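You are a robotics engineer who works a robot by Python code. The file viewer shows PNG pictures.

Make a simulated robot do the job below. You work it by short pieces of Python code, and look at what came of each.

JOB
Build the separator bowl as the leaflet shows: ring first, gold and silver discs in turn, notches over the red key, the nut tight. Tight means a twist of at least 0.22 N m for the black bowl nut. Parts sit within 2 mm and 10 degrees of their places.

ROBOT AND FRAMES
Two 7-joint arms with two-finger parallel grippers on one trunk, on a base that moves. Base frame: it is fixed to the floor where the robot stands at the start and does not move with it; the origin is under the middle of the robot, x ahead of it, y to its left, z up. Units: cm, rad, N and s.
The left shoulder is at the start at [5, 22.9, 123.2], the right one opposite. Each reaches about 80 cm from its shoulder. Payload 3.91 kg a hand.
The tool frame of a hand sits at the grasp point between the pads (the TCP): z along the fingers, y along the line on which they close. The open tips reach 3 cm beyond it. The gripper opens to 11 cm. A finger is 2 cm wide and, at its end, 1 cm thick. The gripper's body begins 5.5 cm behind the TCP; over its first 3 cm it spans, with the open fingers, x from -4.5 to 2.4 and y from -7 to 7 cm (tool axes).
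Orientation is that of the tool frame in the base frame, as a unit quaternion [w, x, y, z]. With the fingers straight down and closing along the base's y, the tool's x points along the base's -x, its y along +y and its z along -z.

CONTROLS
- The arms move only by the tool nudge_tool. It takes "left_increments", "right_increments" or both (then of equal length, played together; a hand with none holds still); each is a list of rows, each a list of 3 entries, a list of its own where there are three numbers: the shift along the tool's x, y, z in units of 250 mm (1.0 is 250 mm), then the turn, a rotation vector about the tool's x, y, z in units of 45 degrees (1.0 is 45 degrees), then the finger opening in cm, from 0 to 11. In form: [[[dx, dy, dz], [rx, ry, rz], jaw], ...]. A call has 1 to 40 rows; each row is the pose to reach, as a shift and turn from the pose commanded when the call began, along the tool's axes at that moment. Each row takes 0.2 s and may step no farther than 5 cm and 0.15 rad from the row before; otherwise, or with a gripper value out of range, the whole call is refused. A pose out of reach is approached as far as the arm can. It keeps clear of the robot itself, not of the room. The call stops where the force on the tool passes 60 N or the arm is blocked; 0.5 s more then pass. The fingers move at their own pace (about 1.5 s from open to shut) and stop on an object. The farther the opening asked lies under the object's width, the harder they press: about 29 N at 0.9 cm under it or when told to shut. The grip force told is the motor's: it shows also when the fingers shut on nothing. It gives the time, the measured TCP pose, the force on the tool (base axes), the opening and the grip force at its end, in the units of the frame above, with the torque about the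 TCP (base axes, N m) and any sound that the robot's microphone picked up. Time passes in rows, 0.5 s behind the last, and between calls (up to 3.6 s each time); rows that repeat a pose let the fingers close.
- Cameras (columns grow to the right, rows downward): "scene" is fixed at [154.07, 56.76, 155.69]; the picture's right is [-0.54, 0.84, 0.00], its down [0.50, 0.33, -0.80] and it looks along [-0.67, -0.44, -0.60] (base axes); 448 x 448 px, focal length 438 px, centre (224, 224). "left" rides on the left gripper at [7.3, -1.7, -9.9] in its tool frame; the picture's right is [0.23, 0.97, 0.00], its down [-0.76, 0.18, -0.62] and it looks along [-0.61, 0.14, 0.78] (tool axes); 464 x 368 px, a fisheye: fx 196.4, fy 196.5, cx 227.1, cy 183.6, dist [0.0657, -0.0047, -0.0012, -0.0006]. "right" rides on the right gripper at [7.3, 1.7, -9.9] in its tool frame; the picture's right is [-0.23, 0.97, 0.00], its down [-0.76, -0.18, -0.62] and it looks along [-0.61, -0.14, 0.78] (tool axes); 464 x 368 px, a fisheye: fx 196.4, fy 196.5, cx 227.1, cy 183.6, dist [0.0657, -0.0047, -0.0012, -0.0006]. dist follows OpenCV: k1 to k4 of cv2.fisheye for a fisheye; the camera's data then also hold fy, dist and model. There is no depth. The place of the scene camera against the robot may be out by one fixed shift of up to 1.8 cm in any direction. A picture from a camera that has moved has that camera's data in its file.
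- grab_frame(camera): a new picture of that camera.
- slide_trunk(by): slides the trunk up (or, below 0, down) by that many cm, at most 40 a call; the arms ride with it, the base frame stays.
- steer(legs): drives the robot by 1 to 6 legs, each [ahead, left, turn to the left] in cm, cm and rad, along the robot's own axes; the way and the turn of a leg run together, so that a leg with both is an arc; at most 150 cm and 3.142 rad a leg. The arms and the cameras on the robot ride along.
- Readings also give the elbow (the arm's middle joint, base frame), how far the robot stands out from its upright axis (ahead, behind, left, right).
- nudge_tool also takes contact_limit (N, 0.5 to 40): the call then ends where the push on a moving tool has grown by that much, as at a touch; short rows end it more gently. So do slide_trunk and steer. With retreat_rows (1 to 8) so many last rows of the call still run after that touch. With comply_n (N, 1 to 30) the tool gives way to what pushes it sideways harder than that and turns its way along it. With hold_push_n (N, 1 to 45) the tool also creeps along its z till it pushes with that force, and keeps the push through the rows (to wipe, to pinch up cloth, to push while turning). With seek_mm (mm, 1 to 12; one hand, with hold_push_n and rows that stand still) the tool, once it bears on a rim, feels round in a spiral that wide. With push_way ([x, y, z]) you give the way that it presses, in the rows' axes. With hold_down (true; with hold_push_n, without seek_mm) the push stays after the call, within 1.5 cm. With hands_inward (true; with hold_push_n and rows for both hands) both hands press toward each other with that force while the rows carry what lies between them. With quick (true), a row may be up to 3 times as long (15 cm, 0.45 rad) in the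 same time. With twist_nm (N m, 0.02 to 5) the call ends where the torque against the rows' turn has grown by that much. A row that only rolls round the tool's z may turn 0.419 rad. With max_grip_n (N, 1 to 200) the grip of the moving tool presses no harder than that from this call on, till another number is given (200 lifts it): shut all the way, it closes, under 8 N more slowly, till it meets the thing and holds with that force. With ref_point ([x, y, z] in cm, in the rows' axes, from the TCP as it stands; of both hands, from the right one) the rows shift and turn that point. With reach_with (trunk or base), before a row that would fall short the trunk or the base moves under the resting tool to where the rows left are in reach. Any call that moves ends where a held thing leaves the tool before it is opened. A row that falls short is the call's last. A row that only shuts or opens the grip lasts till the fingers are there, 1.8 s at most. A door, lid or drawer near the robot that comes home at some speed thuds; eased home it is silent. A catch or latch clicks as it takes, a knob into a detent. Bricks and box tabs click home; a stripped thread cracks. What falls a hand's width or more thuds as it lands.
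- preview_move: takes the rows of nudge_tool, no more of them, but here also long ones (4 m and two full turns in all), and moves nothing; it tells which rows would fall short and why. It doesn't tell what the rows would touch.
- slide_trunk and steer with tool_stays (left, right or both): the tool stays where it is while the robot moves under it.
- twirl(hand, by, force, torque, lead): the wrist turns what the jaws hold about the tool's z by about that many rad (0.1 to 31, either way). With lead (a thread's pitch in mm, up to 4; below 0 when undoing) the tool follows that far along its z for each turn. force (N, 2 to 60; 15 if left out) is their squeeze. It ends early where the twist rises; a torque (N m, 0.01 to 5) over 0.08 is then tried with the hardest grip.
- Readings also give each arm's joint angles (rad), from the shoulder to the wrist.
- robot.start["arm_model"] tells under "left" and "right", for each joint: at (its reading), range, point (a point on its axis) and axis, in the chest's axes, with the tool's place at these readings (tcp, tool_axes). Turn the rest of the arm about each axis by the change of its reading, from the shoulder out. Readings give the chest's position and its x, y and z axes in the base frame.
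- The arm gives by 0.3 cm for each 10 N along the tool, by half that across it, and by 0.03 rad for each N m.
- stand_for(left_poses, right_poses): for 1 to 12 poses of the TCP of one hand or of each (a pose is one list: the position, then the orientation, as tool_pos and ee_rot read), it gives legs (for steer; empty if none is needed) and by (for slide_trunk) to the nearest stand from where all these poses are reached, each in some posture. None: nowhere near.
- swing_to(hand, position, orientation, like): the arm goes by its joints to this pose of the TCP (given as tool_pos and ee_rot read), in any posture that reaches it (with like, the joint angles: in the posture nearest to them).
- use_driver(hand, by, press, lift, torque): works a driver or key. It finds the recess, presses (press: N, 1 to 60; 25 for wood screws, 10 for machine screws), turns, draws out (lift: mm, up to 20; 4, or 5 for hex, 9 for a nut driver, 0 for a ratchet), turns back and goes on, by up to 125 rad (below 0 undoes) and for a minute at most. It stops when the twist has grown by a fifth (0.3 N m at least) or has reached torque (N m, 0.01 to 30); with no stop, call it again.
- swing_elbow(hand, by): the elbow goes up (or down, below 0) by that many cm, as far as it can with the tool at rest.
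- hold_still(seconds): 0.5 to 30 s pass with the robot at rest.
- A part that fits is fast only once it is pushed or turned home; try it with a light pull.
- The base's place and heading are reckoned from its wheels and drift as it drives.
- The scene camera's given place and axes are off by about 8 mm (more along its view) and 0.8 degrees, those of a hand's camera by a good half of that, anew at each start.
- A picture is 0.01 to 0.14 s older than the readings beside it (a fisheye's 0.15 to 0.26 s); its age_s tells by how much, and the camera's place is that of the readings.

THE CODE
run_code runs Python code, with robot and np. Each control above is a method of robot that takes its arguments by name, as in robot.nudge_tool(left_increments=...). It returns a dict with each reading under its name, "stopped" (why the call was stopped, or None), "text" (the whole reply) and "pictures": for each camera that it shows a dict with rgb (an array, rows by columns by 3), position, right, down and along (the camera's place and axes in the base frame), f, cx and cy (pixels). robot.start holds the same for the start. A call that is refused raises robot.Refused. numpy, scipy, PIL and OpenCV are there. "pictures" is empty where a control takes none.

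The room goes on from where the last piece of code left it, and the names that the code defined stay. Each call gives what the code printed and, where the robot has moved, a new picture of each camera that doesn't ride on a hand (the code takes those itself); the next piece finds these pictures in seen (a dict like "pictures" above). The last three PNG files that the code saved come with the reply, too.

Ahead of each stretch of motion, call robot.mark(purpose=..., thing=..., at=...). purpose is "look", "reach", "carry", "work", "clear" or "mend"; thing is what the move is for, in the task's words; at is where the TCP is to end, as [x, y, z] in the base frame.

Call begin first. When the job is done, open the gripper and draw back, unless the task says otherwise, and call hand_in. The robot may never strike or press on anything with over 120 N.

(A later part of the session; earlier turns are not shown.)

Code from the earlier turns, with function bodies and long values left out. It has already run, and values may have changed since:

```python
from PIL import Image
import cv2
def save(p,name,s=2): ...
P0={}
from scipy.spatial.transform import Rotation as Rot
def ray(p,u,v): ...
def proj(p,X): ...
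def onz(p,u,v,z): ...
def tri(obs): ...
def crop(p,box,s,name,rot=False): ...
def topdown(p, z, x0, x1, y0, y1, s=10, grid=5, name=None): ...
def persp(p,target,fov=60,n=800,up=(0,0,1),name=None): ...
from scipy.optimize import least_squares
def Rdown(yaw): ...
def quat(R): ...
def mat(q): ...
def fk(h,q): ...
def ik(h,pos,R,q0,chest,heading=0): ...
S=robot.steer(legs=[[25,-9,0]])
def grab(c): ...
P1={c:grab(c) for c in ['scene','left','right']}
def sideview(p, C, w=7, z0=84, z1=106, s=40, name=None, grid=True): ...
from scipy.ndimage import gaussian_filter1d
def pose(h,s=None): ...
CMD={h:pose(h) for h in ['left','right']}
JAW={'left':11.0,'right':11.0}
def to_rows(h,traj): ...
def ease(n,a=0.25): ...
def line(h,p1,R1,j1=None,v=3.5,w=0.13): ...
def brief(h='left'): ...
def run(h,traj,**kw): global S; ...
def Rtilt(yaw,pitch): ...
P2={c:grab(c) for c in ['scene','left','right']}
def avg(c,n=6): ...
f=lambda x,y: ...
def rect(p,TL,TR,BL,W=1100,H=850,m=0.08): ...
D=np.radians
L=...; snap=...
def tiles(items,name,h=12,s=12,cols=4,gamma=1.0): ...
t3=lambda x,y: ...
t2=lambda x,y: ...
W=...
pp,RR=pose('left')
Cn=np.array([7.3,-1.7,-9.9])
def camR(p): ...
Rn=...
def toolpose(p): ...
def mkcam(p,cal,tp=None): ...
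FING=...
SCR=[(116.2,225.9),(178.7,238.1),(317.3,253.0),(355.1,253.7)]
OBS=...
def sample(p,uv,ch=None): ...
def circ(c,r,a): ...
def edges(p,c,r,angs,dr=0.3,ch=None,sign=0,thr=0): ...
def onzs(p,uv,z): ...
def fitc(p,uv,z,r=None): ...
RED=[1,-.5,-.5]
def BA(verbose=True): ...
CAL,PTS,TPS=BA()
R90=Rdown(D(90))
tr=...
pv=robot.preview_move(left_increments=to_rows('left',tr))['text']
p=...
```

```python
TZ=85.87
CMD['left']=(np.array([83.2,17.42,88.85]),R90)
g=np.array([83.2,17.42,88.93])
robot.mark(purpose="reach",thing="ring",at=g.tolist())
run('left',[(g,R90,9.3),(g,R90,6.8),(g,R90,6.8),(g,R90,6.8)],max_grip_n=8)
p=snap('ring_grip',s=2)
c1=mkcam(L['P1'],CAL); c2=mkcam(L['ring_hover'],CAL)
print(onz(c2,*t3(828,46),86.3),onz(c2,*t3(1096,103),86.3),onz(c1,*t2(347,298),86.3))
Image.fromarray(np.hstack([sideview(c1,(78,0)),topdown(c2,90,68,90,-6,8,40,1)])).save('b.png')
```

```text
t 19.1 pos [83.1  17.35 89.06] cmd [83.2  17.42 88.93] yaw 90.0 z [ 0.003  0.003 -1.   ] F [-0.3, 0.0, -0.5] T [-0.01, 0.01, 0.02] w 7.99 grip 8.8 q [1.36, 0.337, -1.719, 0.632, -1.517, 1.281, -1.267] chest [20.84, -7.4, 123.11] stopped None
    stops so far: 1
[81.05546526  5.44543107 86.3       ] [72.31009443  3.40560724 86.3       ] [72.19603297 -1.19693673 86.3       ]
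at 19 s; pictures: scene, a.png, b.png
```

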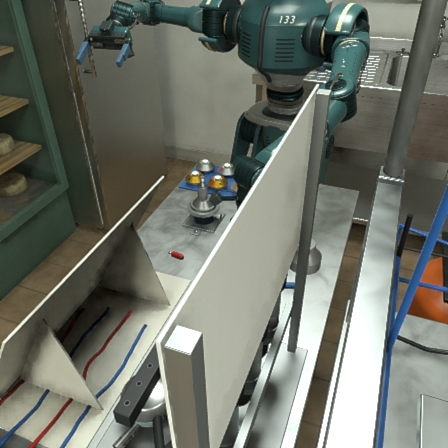

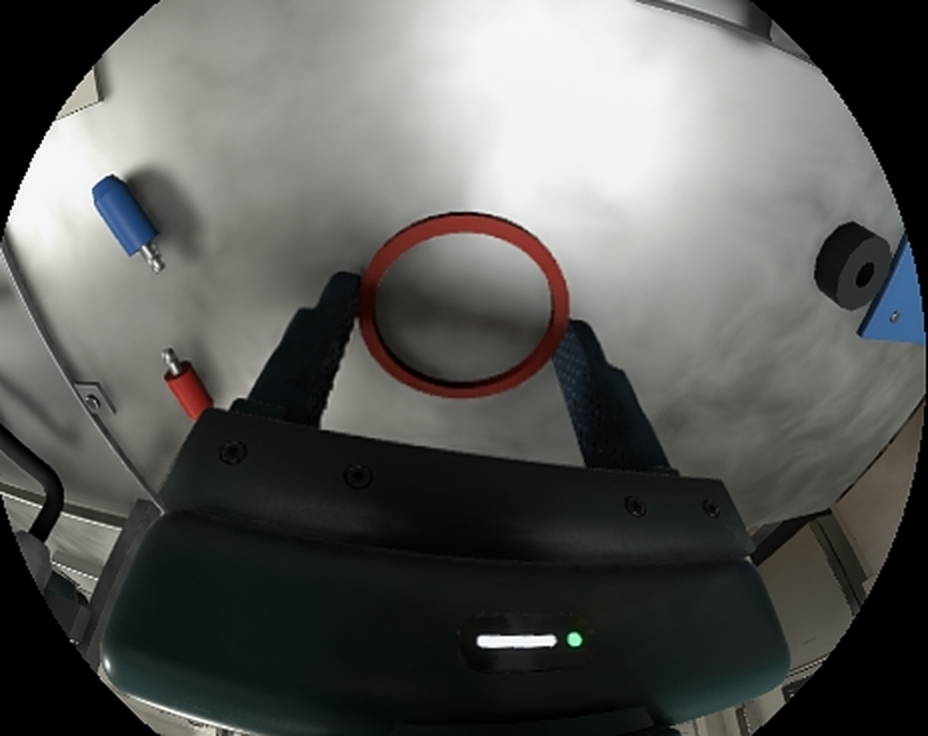

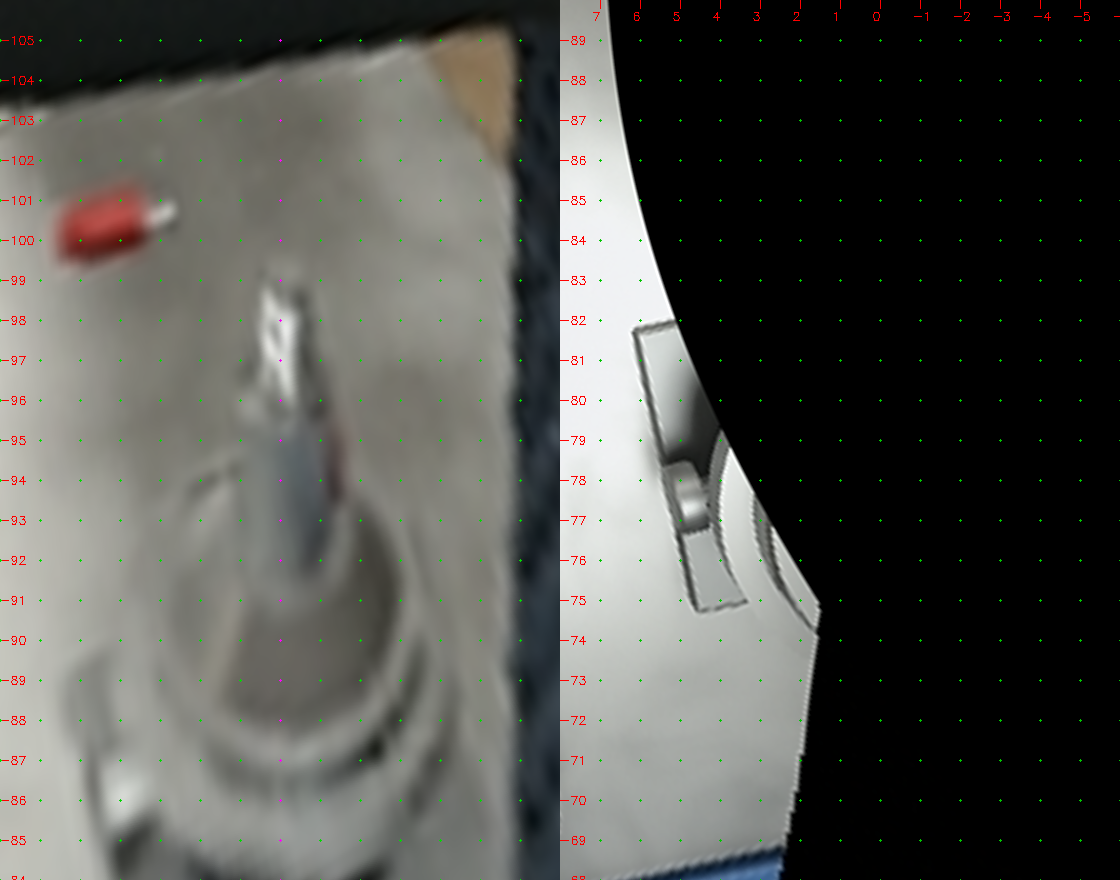

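```python
def yawof(R): return np.arctan2(-R[1,0],-R[0,0])
YAW=D(90)
def path(vias,blend=3.0,v=3.2,w=0.135,h='left',a=0.25):
    # vias: (pos,yaw,jaw); rounded corners; vertical tool
    K=[np.r_[CMD[h][0],YAW,JAW[h]]]+[np.r_[p,y,j] for p,y,j in vias]
    bl=blend if np.ndim(blend) else [blend]*len(K)
    pts=[K[0]]
    for i in range(1,len(K)-1):
        l0=np.linalg.norm((K[i]-K[i-1])[:3]); l1=np.linalg.norm((K[i+1]-K[i])[:3])
        A=K[i]+(K[i-1]-K[i])*min(bl[i-1]/l0,1 if i==1 else .5); B=K[i]+(K[i+1]-K[i])*min(bl[i-1]/l1,1 if i==len(K)-2 else .5)
        pts+=[(1-t)**2*A+2*t*(1-t)*K[i]+t*t*B for t in np.linspace(0,1,21)]
    pts=np.array(pts+[K[-1]]); d=np.diff(pts,axis=0)
    c=np.r_[0,np.cumsum(np.maximum(np.linalg.norm(d[:,:3],axis=1)/v,np.abs(d[:,3])/w)+1e-9)]
    n=max(2,int(np.ceil(c[-1]/(1-2*a*(1-2/np.pi)))))
    out=np.array([np.interp(ease(n,a)*c[-1],c,pts[:,k]) for k in range(5)]).T
    return [(o[:3],Rdown(o[3]),o[4]) for o in out]
def go(vias,extra=(),blend=3.0,v=3.2,w=0.135,a=0.25,**kw):
    global YAW
    tr=path(vias,blend,v,w,a=a)+list(extra)
    pv=robot.preview_move(left_increments=to_rows('left',tr))['text']
    if 'every row' not in pv: raise RuntimeError(pv)
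    run('left',tr,**kw)
    y=yawof(CMD['left'][1]); YAW=y+2*np.pi*np.round((vias[-1][1]-y)/(2*np.pi))
robot.mark(purpose="carry",thing="ring",at=[77.7,0,94])
go([((82.8,16,104),D(90),6.8),((77.7,0.1,104),D(90),6.8)],blend=10,v=2.8)
p=snap('sp_hover',s=3)
c=mkcam(p,CAL)
Image.fromarray(np.hstack([sideview(c,(77.7,0)),topdown(c,90,67,89,-7,7,40,1)])).save('b.png')
```

```text
t 20.9 pos [ 81.72  13.3  102.16] cmd [ 81.72  13.3  102.16] yaw 90.1 z [ 0. -0. -1.] F [0.3, -0.6, -0.6] T [0.01, 0.02, 0.02] w 6.85 grip 0.2 q [1.588, 0.426, -1.684, 0.958, -1.497, 1.494, -1.042] chest [20.85, -7.38, 123.11] stopped stopped in row 7 (left hand): the held thing left the tool; the commanded pose is now the measured one
    stops so far: 1 | stopped in row 7 (left hand): the held thing left the tool; the commanded pose is now the measured one
at 21 s; pictures: scene, a.png, b.png
```

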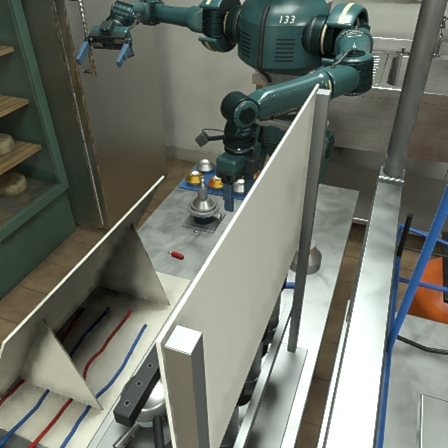

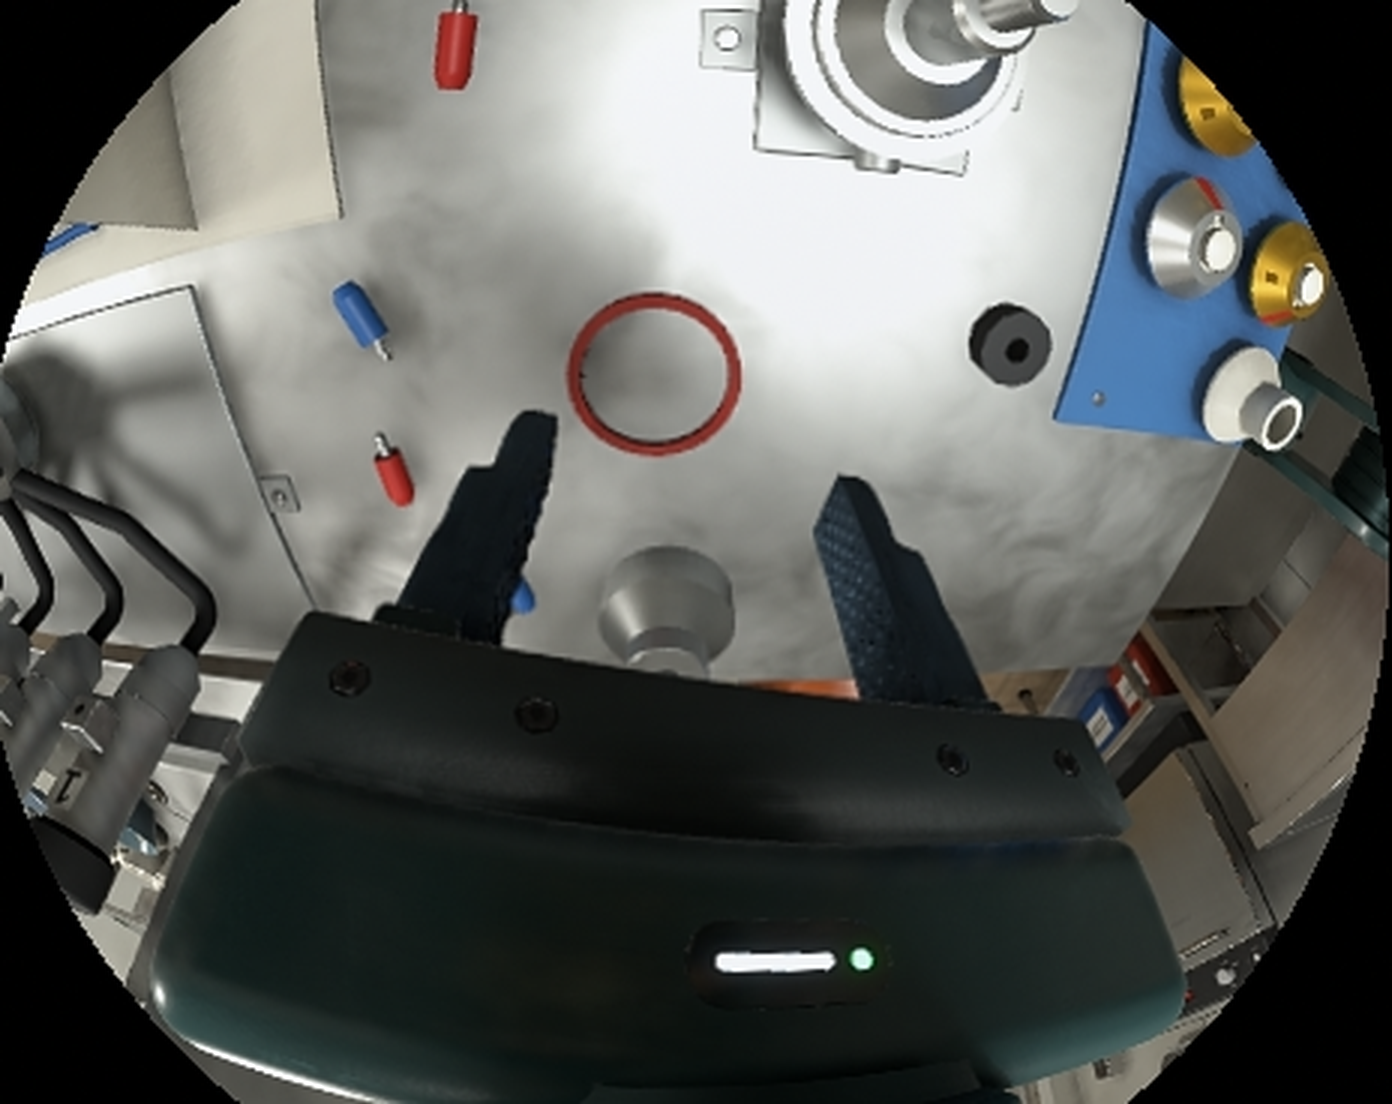

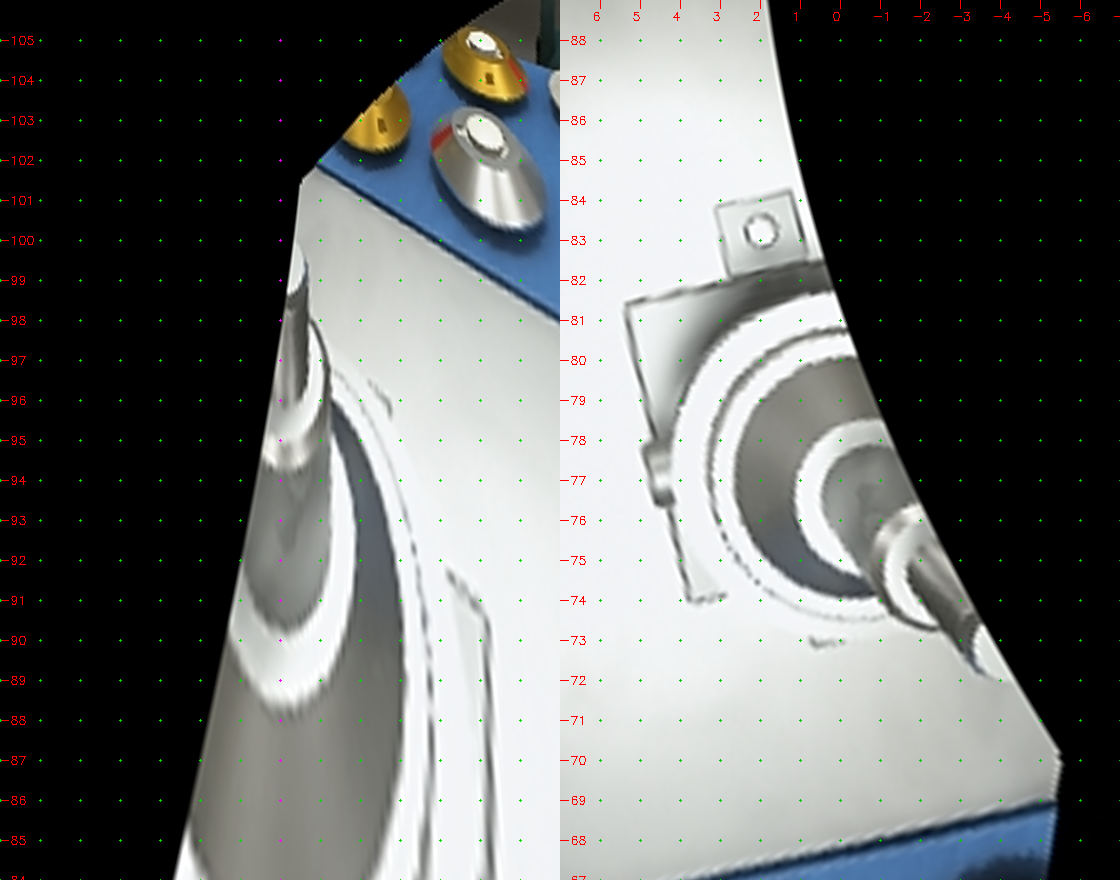

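```python
L['slip']=L.pop('sp_hover')
for n in ['ring_hover','ring_touch','ring_grip','slip']:
    c=mkcam(L[n],CAL); x=np.array([83.25,17.35,4])
    if n=='slip': x[:2]=onz(c,*t3(655,374),86.27)[:2]
    for it in range(2):
        uv=edges(c,(x[0],x[1],86.27),4.0,range(0,360,5),0.35,RED,-1); x,e=fitc(c,uv,86.27)
    uv=edges(c,(x[0],x[1],86.27),3.35,range(0,360,5),0.3,RED,1); xi,ei=fitc(c,uv,86.27)
    print(n,x.round(3),round(e,3),xi.round(3),toolpose(L[n])[0].round(2))
it=[]
for n in ['ring_touch','ring_grip']:
    it+=[(L[n],178,146),(L[n],282,168)]
tiles(it,'a.png',h=22,s=11,cols=2,gamma=0.6)
crop(L['slip'],(360,10,455,160),8,'b.png')
print(S['text'])
```

```text
ring_hover [83.2   17.471  4.032] 0.01 [83.217 17.444  3.417] [82.23 16.8  95.44]
ring_touch [83.236 17.384  3.997] 0.014 [83.266 17.353  3.363] [83.29 17.37 88.86]
ring_grip [83.173 17.332  4.015] 0.01 [83.184 17.31   3.393] [83.16 17.35 89.  ]
slip [82.621 16.192  4.026] 0.014 [82.626 16.173  3.425] [ 81.75  13.23 102.09]
t: 20.9
left_tool_pos: [81.72, 13.3, 102.16]
left_ee_rot: [0.0, 0.708, -0.707, 0.0]
left_ft_force: [0.3, -0.6, -0.6]
left_torque: [0.01, 0.02, 0.02]
left_width: 6.85
left_finger_force: 0.2
left_joint angles: [1.588, 0.426, -1.684, 0.958, -1.497, 1.494, -1.042]
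left_elbow: [54.92, 26.59, 123.48]
right_tool_pos: [66.07, -42.12, 120.1]
right_ee_rot: [0.536, -0.145, 0.826, 0.092]
right_ft_force: [0.1, 0.2, 0.1]
right_torque: [-0.01, 0.04, -0.02]
right_width: 10.97
right_finger_force: 0.1
right_joint angles: [1.7, 1.723, -1.508, 2.246, -1.766, 0.609, -2.82]
right_elbow: [23.1, -61.24, 122.93]
left joints allow a turn about the tool's z of: [1.92, -4.014]
trunk travel left (down, up): [-45.1, 5.2]
robot x, y, heading: [21.07, -7.34, 0.003]
stands out: [66.5, 29.5, 40.3, 59.9]
chest position: [20.85, -7.38, 123.11]
chest axes: [[1.0, 0.0004, -0.0001], [-0.0004, 1.0, -0.0002], [0.0001, 0.0002, 1.0]]
stops so far: 1
stopped in row 7 (left hand): the held thing left the tool; the commanded pose is now the measured one
at 21 s; pictures: a.png, b.png
```

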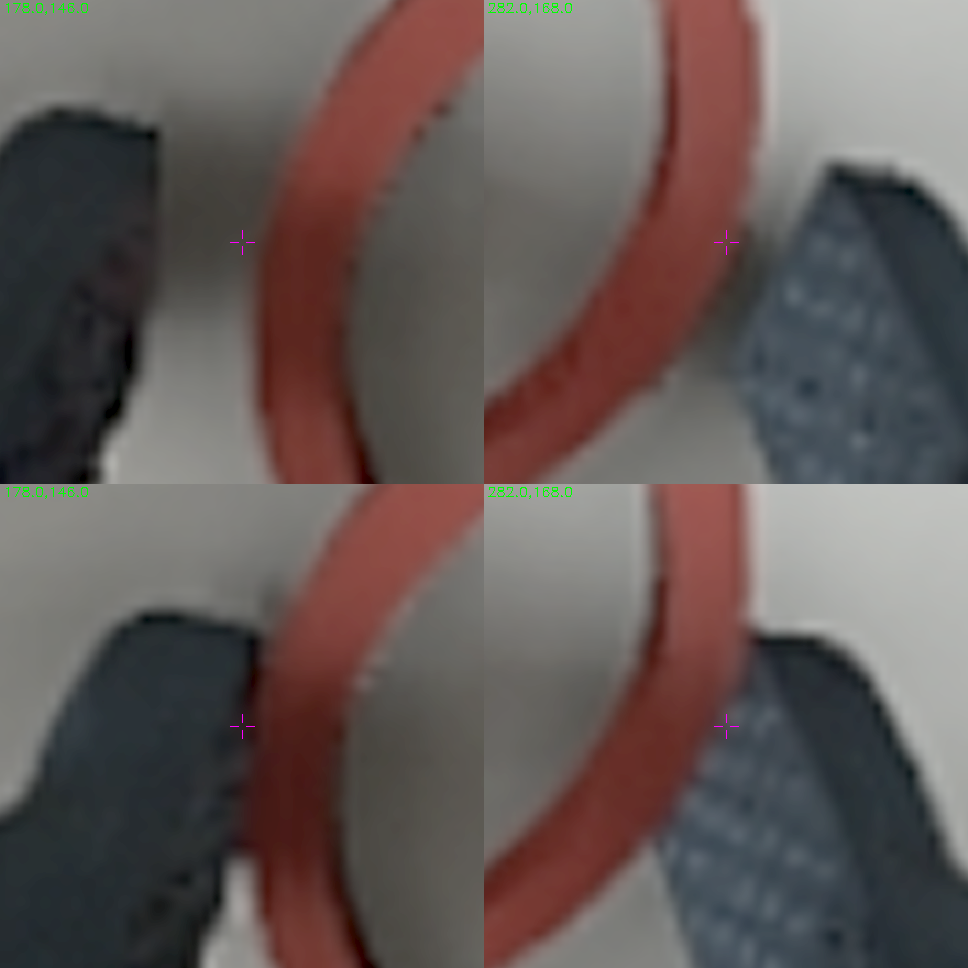

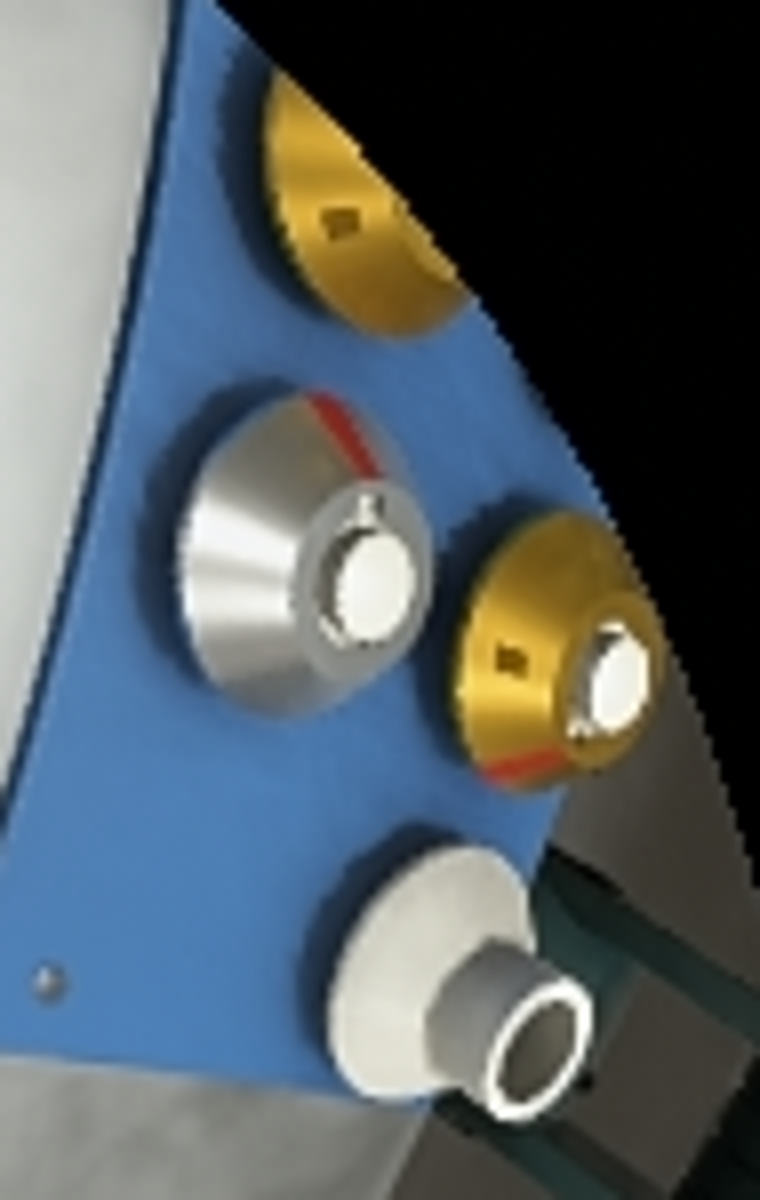

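```python
def to_rows(h,traj):
    p0,R0=CMD[h]
    return [[(R0.T@(np.array(p)-p0)/25).round(6).tolist(),(Rot.from_matrix(R0.T@R).as_rotvec()/(np.pi/4)).round(6).tolist(),round(float(j),2)] for p,R,j in traj]
CMD['left']=toolpose(L['slip'])
g=np.array([82.58,16.15,89.5])
robot.mark(purpose="mend",thing="ring",at=[82.6,16.15,88.85])
go([((82.58,16.15,95),D(90),9.2),((82.58,16.15,89.9),D(90),9.2)],blend=3,v=2.5)
p=snap('ring2_low',fn=None); c=mkcam(p,CAL)
uv=edges(c,(82.6,16.15,86.25),4.0,range(0,360,5),0.35,RED,-1); x,e=fitc(c,uv,86.25); tp=toolpose(p)[0]; print(x,tp)
g=CMD['left'][0].copy(); g[:2]+=x[:2]-tp[:2]
run('left',[(np.array([g[0],g[1],z]),R90,9.2) for z in [89.6,89.35,89.15]+list(np.arange(89.0,88.3,-0.1))],contact_limit=3)
p=snap('ring2_touch',s=2); print(toolpose(p)[0])
```

```text
t 22.9 pos [82.52 16.08 90.02] cmd [82.58 16.15 89.9 ] yaw 90.1 z [-0.004 -0.001 -1.   ] F [0.3, -0.8, 0.1] T [0.02, 0.01, -0.02] w 9.28 grip 0.1 q [1.375, 0.361, -1.709, 0.724, -1.539, 1.3, -1.201] chest [20.84, -7.39, 123.11] stopped None
    stops so far: 1
[82.6332665  16.05554772  4.01893997] [82.55472437 16.0668402  89.93900554]
t 25.1 pos [82.68 16.22 89.02] cmd [82.68 16.22 89.02] yaw 90.1 z [-0.003 -0.    -1.   ] F [-0.2, -0.8, 0.2] T [0.02, -0.05, -0.01] w 9.28 grip 0.0 q [1.356, 0.342, -1.707, 0.681, -1.539, 1.285, -1.223] chest [20.84, -7.4, 123.11] stopped stopped in row 8 (left hand): the force on the tool changed by as much as was asked; the commanded pose now lies on the row's line, as far along as the tool got
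    stops so far: 1 | stopped in row 8 (left hand): the force on the tool changed by as much as was asked; the commanded pose now lies on the row's line, as far along as the tool got
[82.67377816 16.13261062 88.9438669 ]
at 25 s; pictures: scene, a.png
```

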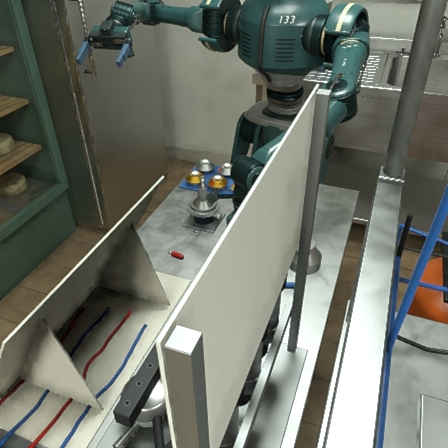

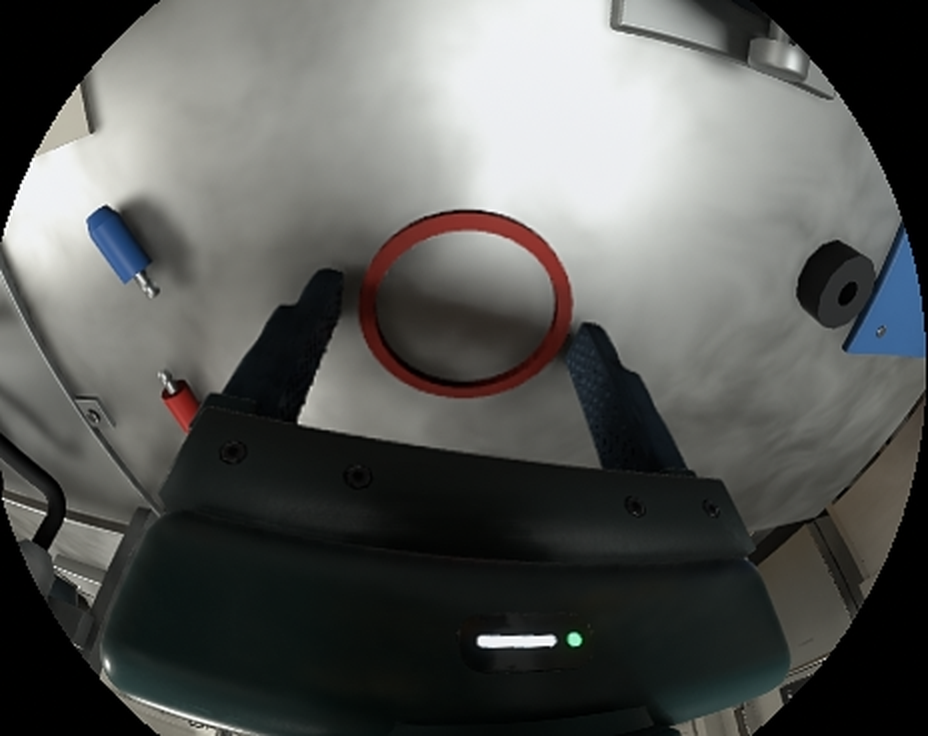

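```python
def toolcam(p):
    # camera in a frame at the TCP, z up, laid out as at yaw 0 (x = -tool x, y = tool y)
    return mkcam(p,CAL,(np.zeros(3),Rdown(0)))
def ring_in_hand(p,z=-2.65):
    c=toolcam(p); x=np.zeros(3)
    for it in range(3):
        uv=edges(c,(x[0],x[1],z),4.0,range(0,360,3),0.35,RED,-1); x,e=fitc(c,uv,z)
    uv=edges(c,(x[0],x[1],z),3.38,range(0,360,3),0.3,RED,1); xi,ei=fitc(c,uv,z)
    return x.round(3),round(e,3),xi.round(3)
for n in ['ring_touch','ring_grip','ring2_touch']: print(n,ring_in_hand(L[n]))
CMD['left']=(toolpose(L['ring2_touch'])[0],R90)
g=CMD['left'][0]-[0,0,0.06]
robot.mark(purpose="mend",thing="ring",at=g.round(2).tolist())
run('left',[(g,R90,8.6),(g,R90,0),(g,R90,0)],max_grip_n=10)
p=snap('ring2_grip',s=2); print(ring_in_hand(p))
```

```text
ring_touch (array([0.037, 0.081, 4.015]), 0.009, array([0.011, 0.05 , 3.384]))
ring_grip (array([-0.071, -0.017,  3.986]), 0.01, array([-0.092, -0.026,  3.373]))
ring2_touch (array([-0.139,  0.061,  4.014]), 0.013, array([-0.173,  0.037,  3.381]))
t 26.6 pos [82.68 16.19 89.01] cmd [82.67 16.13 88.88] yaw 90.0 z [ 0.001  0.001 -1.   ] F [0.2, 0.5, 2.3] T [-0.03, 0.03, -0.02] w 7.9 grip 8.8 q [1.356, 0.342, -1.705, 0.681, -1.539, 1.283, -1.223] chest [20.82, -7.4, 123.11] stopped None
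    stops so far: 1
(array([-1.100e-01,  3.000e-03,  4.017e+00]), 0.012, array([-0.135, -0.019,  3.395]))
at 27 s; pictures: scene, a.png
```

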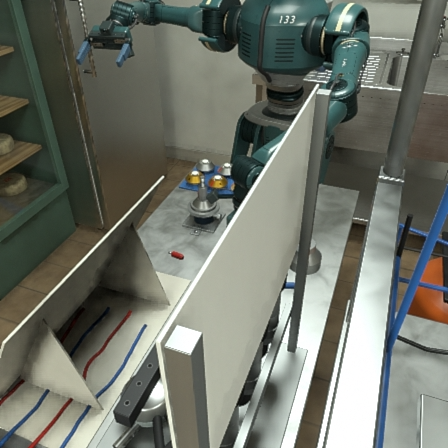

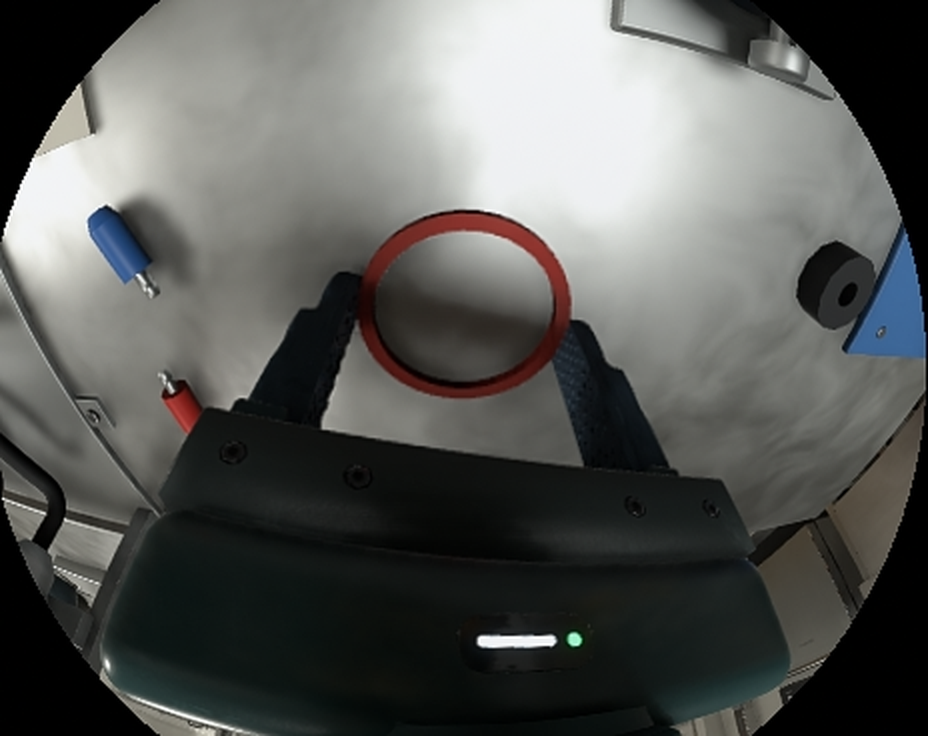

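```python
robot.mark(purpose="carry",thing="ring",at=[77.5,0,94])
go([((82.6,16.0,93),D(90),0)],v=1.0,a=0.4)
p=snap('ring2_up',s=2); print(ring_in_hand(p))
```

```text
t 28.3 pos [82.6  16.05 93.16] cmd [82.6 16.  93. ] yaw 90.0 z [ 0.001  0.001 -1.   ] F [-0.5, -0.6, -0.5] T [0.03, 0.01, 0.01] w 7.88 grip 8.3 q [1.428, 0.398, -1.7, 0.798, -1.538, 1.347, -1.168] chest [20.84, -7.39, 123.11] stopped None
    stops so far: 1
(array([-1.200e-01,  1.000e-03,  4.017e+00]), 0.018, array([-0.183, -0.075,  3.34 ]))
at 28 s; pictures: scene, a.png
```

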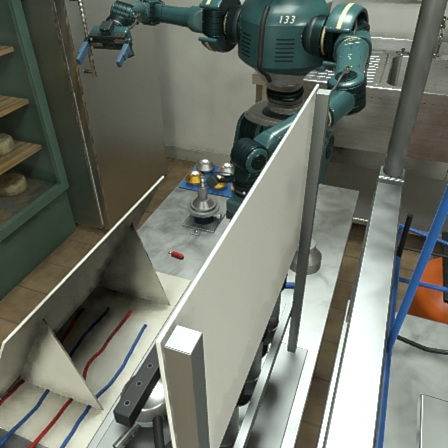

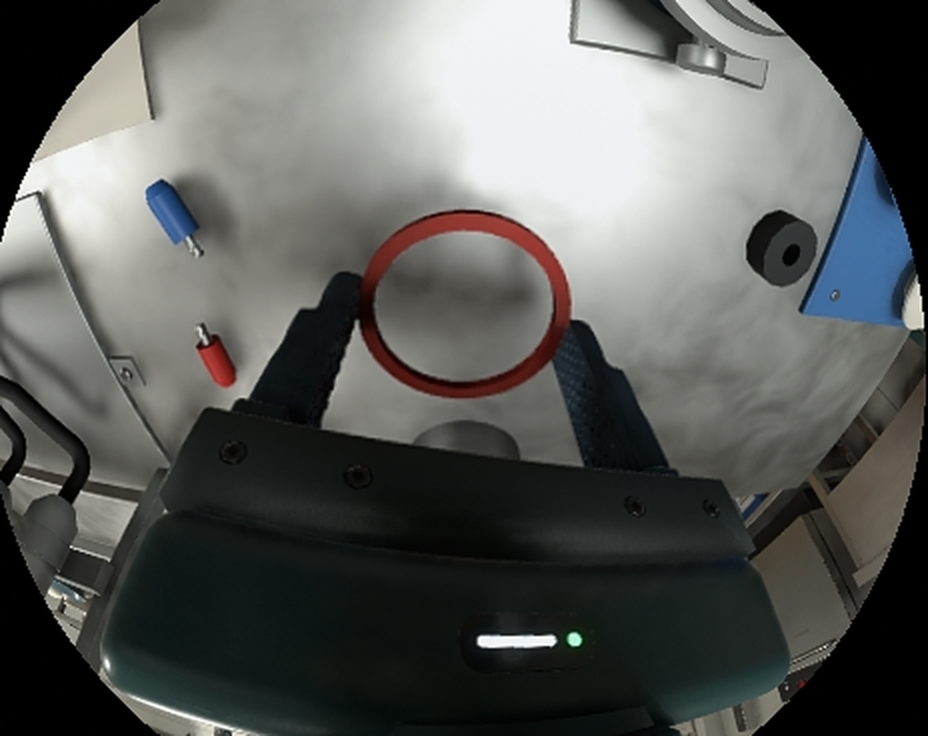

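```python
go([((82.0,14.5,104.2),D(90),0),((77.45,0.05,104.0),D(90),0)],blend=9,v=1.8,a=0.3)
p=snap('sp_hover',s=3); print(ring_in_hand(p))
c=mkcam(p,CAL)
Image.fromarray(np.hstack([sideview(c,(77.45,0)),topdown(c,90,67,89,-7,7,40,1)])).save('b.png')
```

```text
t 31.9 pos [7.7440e+01 9.0000e-02 1.0391e+02] cmd [7.745e+01 5.000e-02 1.040e+02] yaw 90.1 z [ 0.001  0.001 -1.   ] F [-0.4, 0.3, 0.2] T [-0.01, -0.02, 0.0] w 7.88 grip 8.2 q [1.611, 0.255, -1.648, 1.114, -1.508, 1.529, -0.714] chest [20.84, -7.4, 123.11] stopped None
    stops so far: 1
(array([-1.120e-01,  3.000e-03,  4.019e+00]), 0.016, array([-0.142, -0.052,  3.373]))
at 32 s; pictures: scene, a.png, b.png
```

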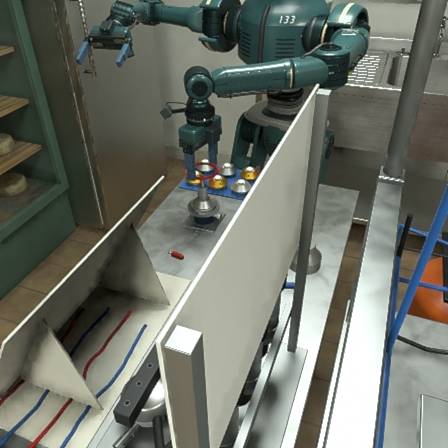

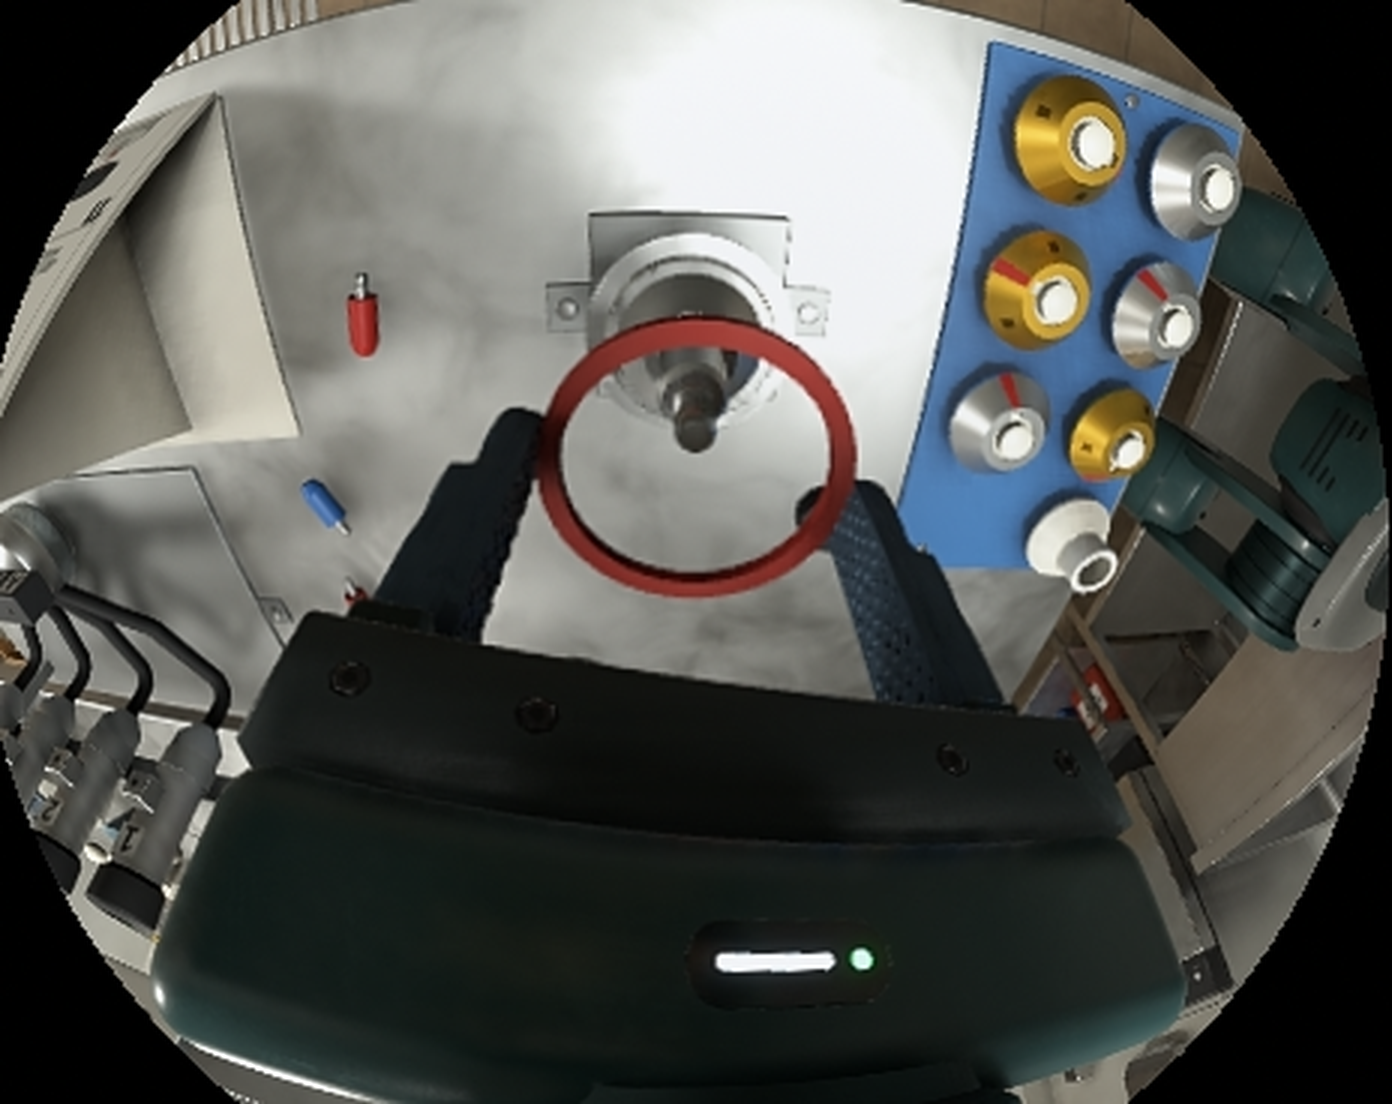

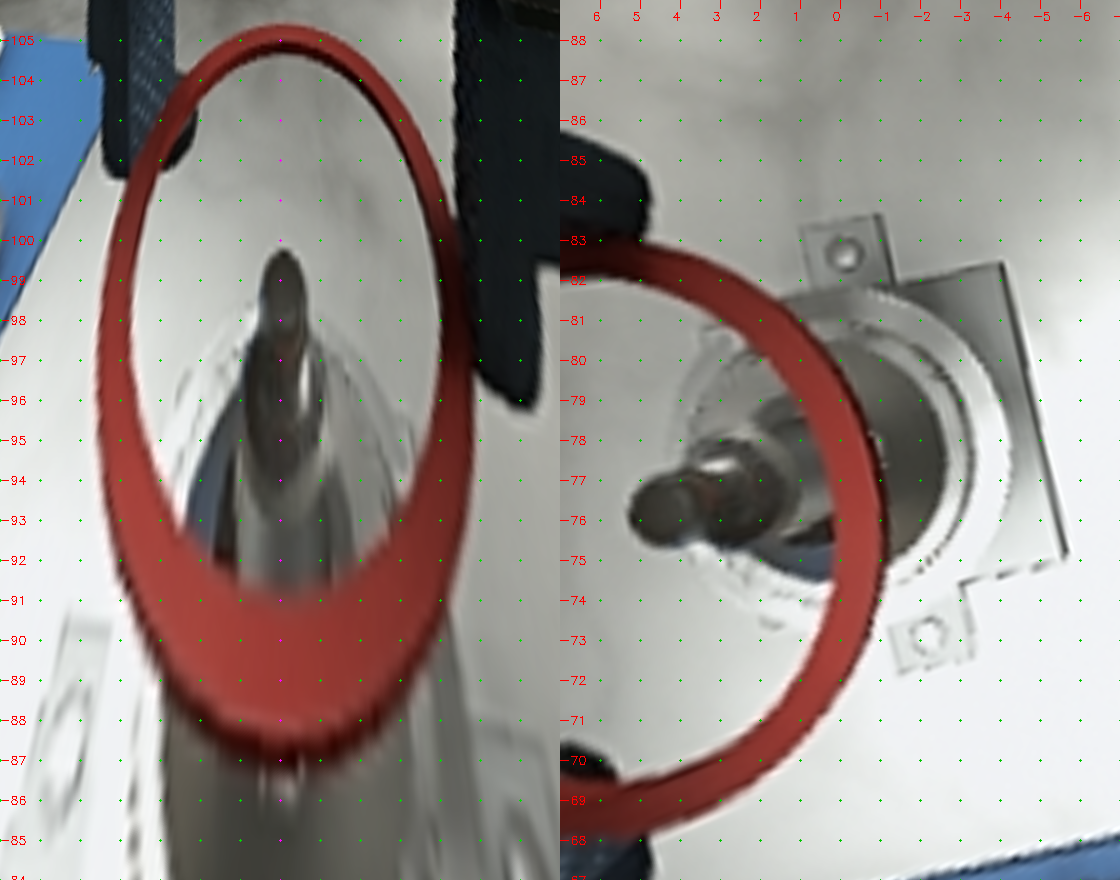

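```python
np.set_printoptions(suppress=True,precision=3)
go([((77.45,0.12,95.6),D(90),0)],v=1.6,a=0.3)
p=snap('sp_low',s=3); print(ring_in_hand(p))
c=mkcam(p,CAL)
Image.fromarray(np.hstack([sideview(c,(77.45,0)),topdown(c,90,67,89,-7,7,40,1)])).save('b.png')
crop(p,(165,80,300,225),7,'c.png')
```

```text
t 33.8 pos [77.33  0.17 95.68] cmd [77.45  0.12 95.6 ] yaw 90.0 z [ 0.001  0.001 -1.   ] F [1.0, -0.2, -1.0] T [0.01, -0.03, 0.0] w 7.88 grip 8.5 q [1.477, 0.236, -1.7, 1.073, -1.58, 1.395, -0.728] chest [20.84, -7.4, 123.11] stopped None
    stops so far: 1
(array([-0.122,  0.001,  4.016]), 0.019, array([-0.139, -0.025,  3.39 ]))
at 34 s; pictures: scene, a.png, b.png, c.png
```

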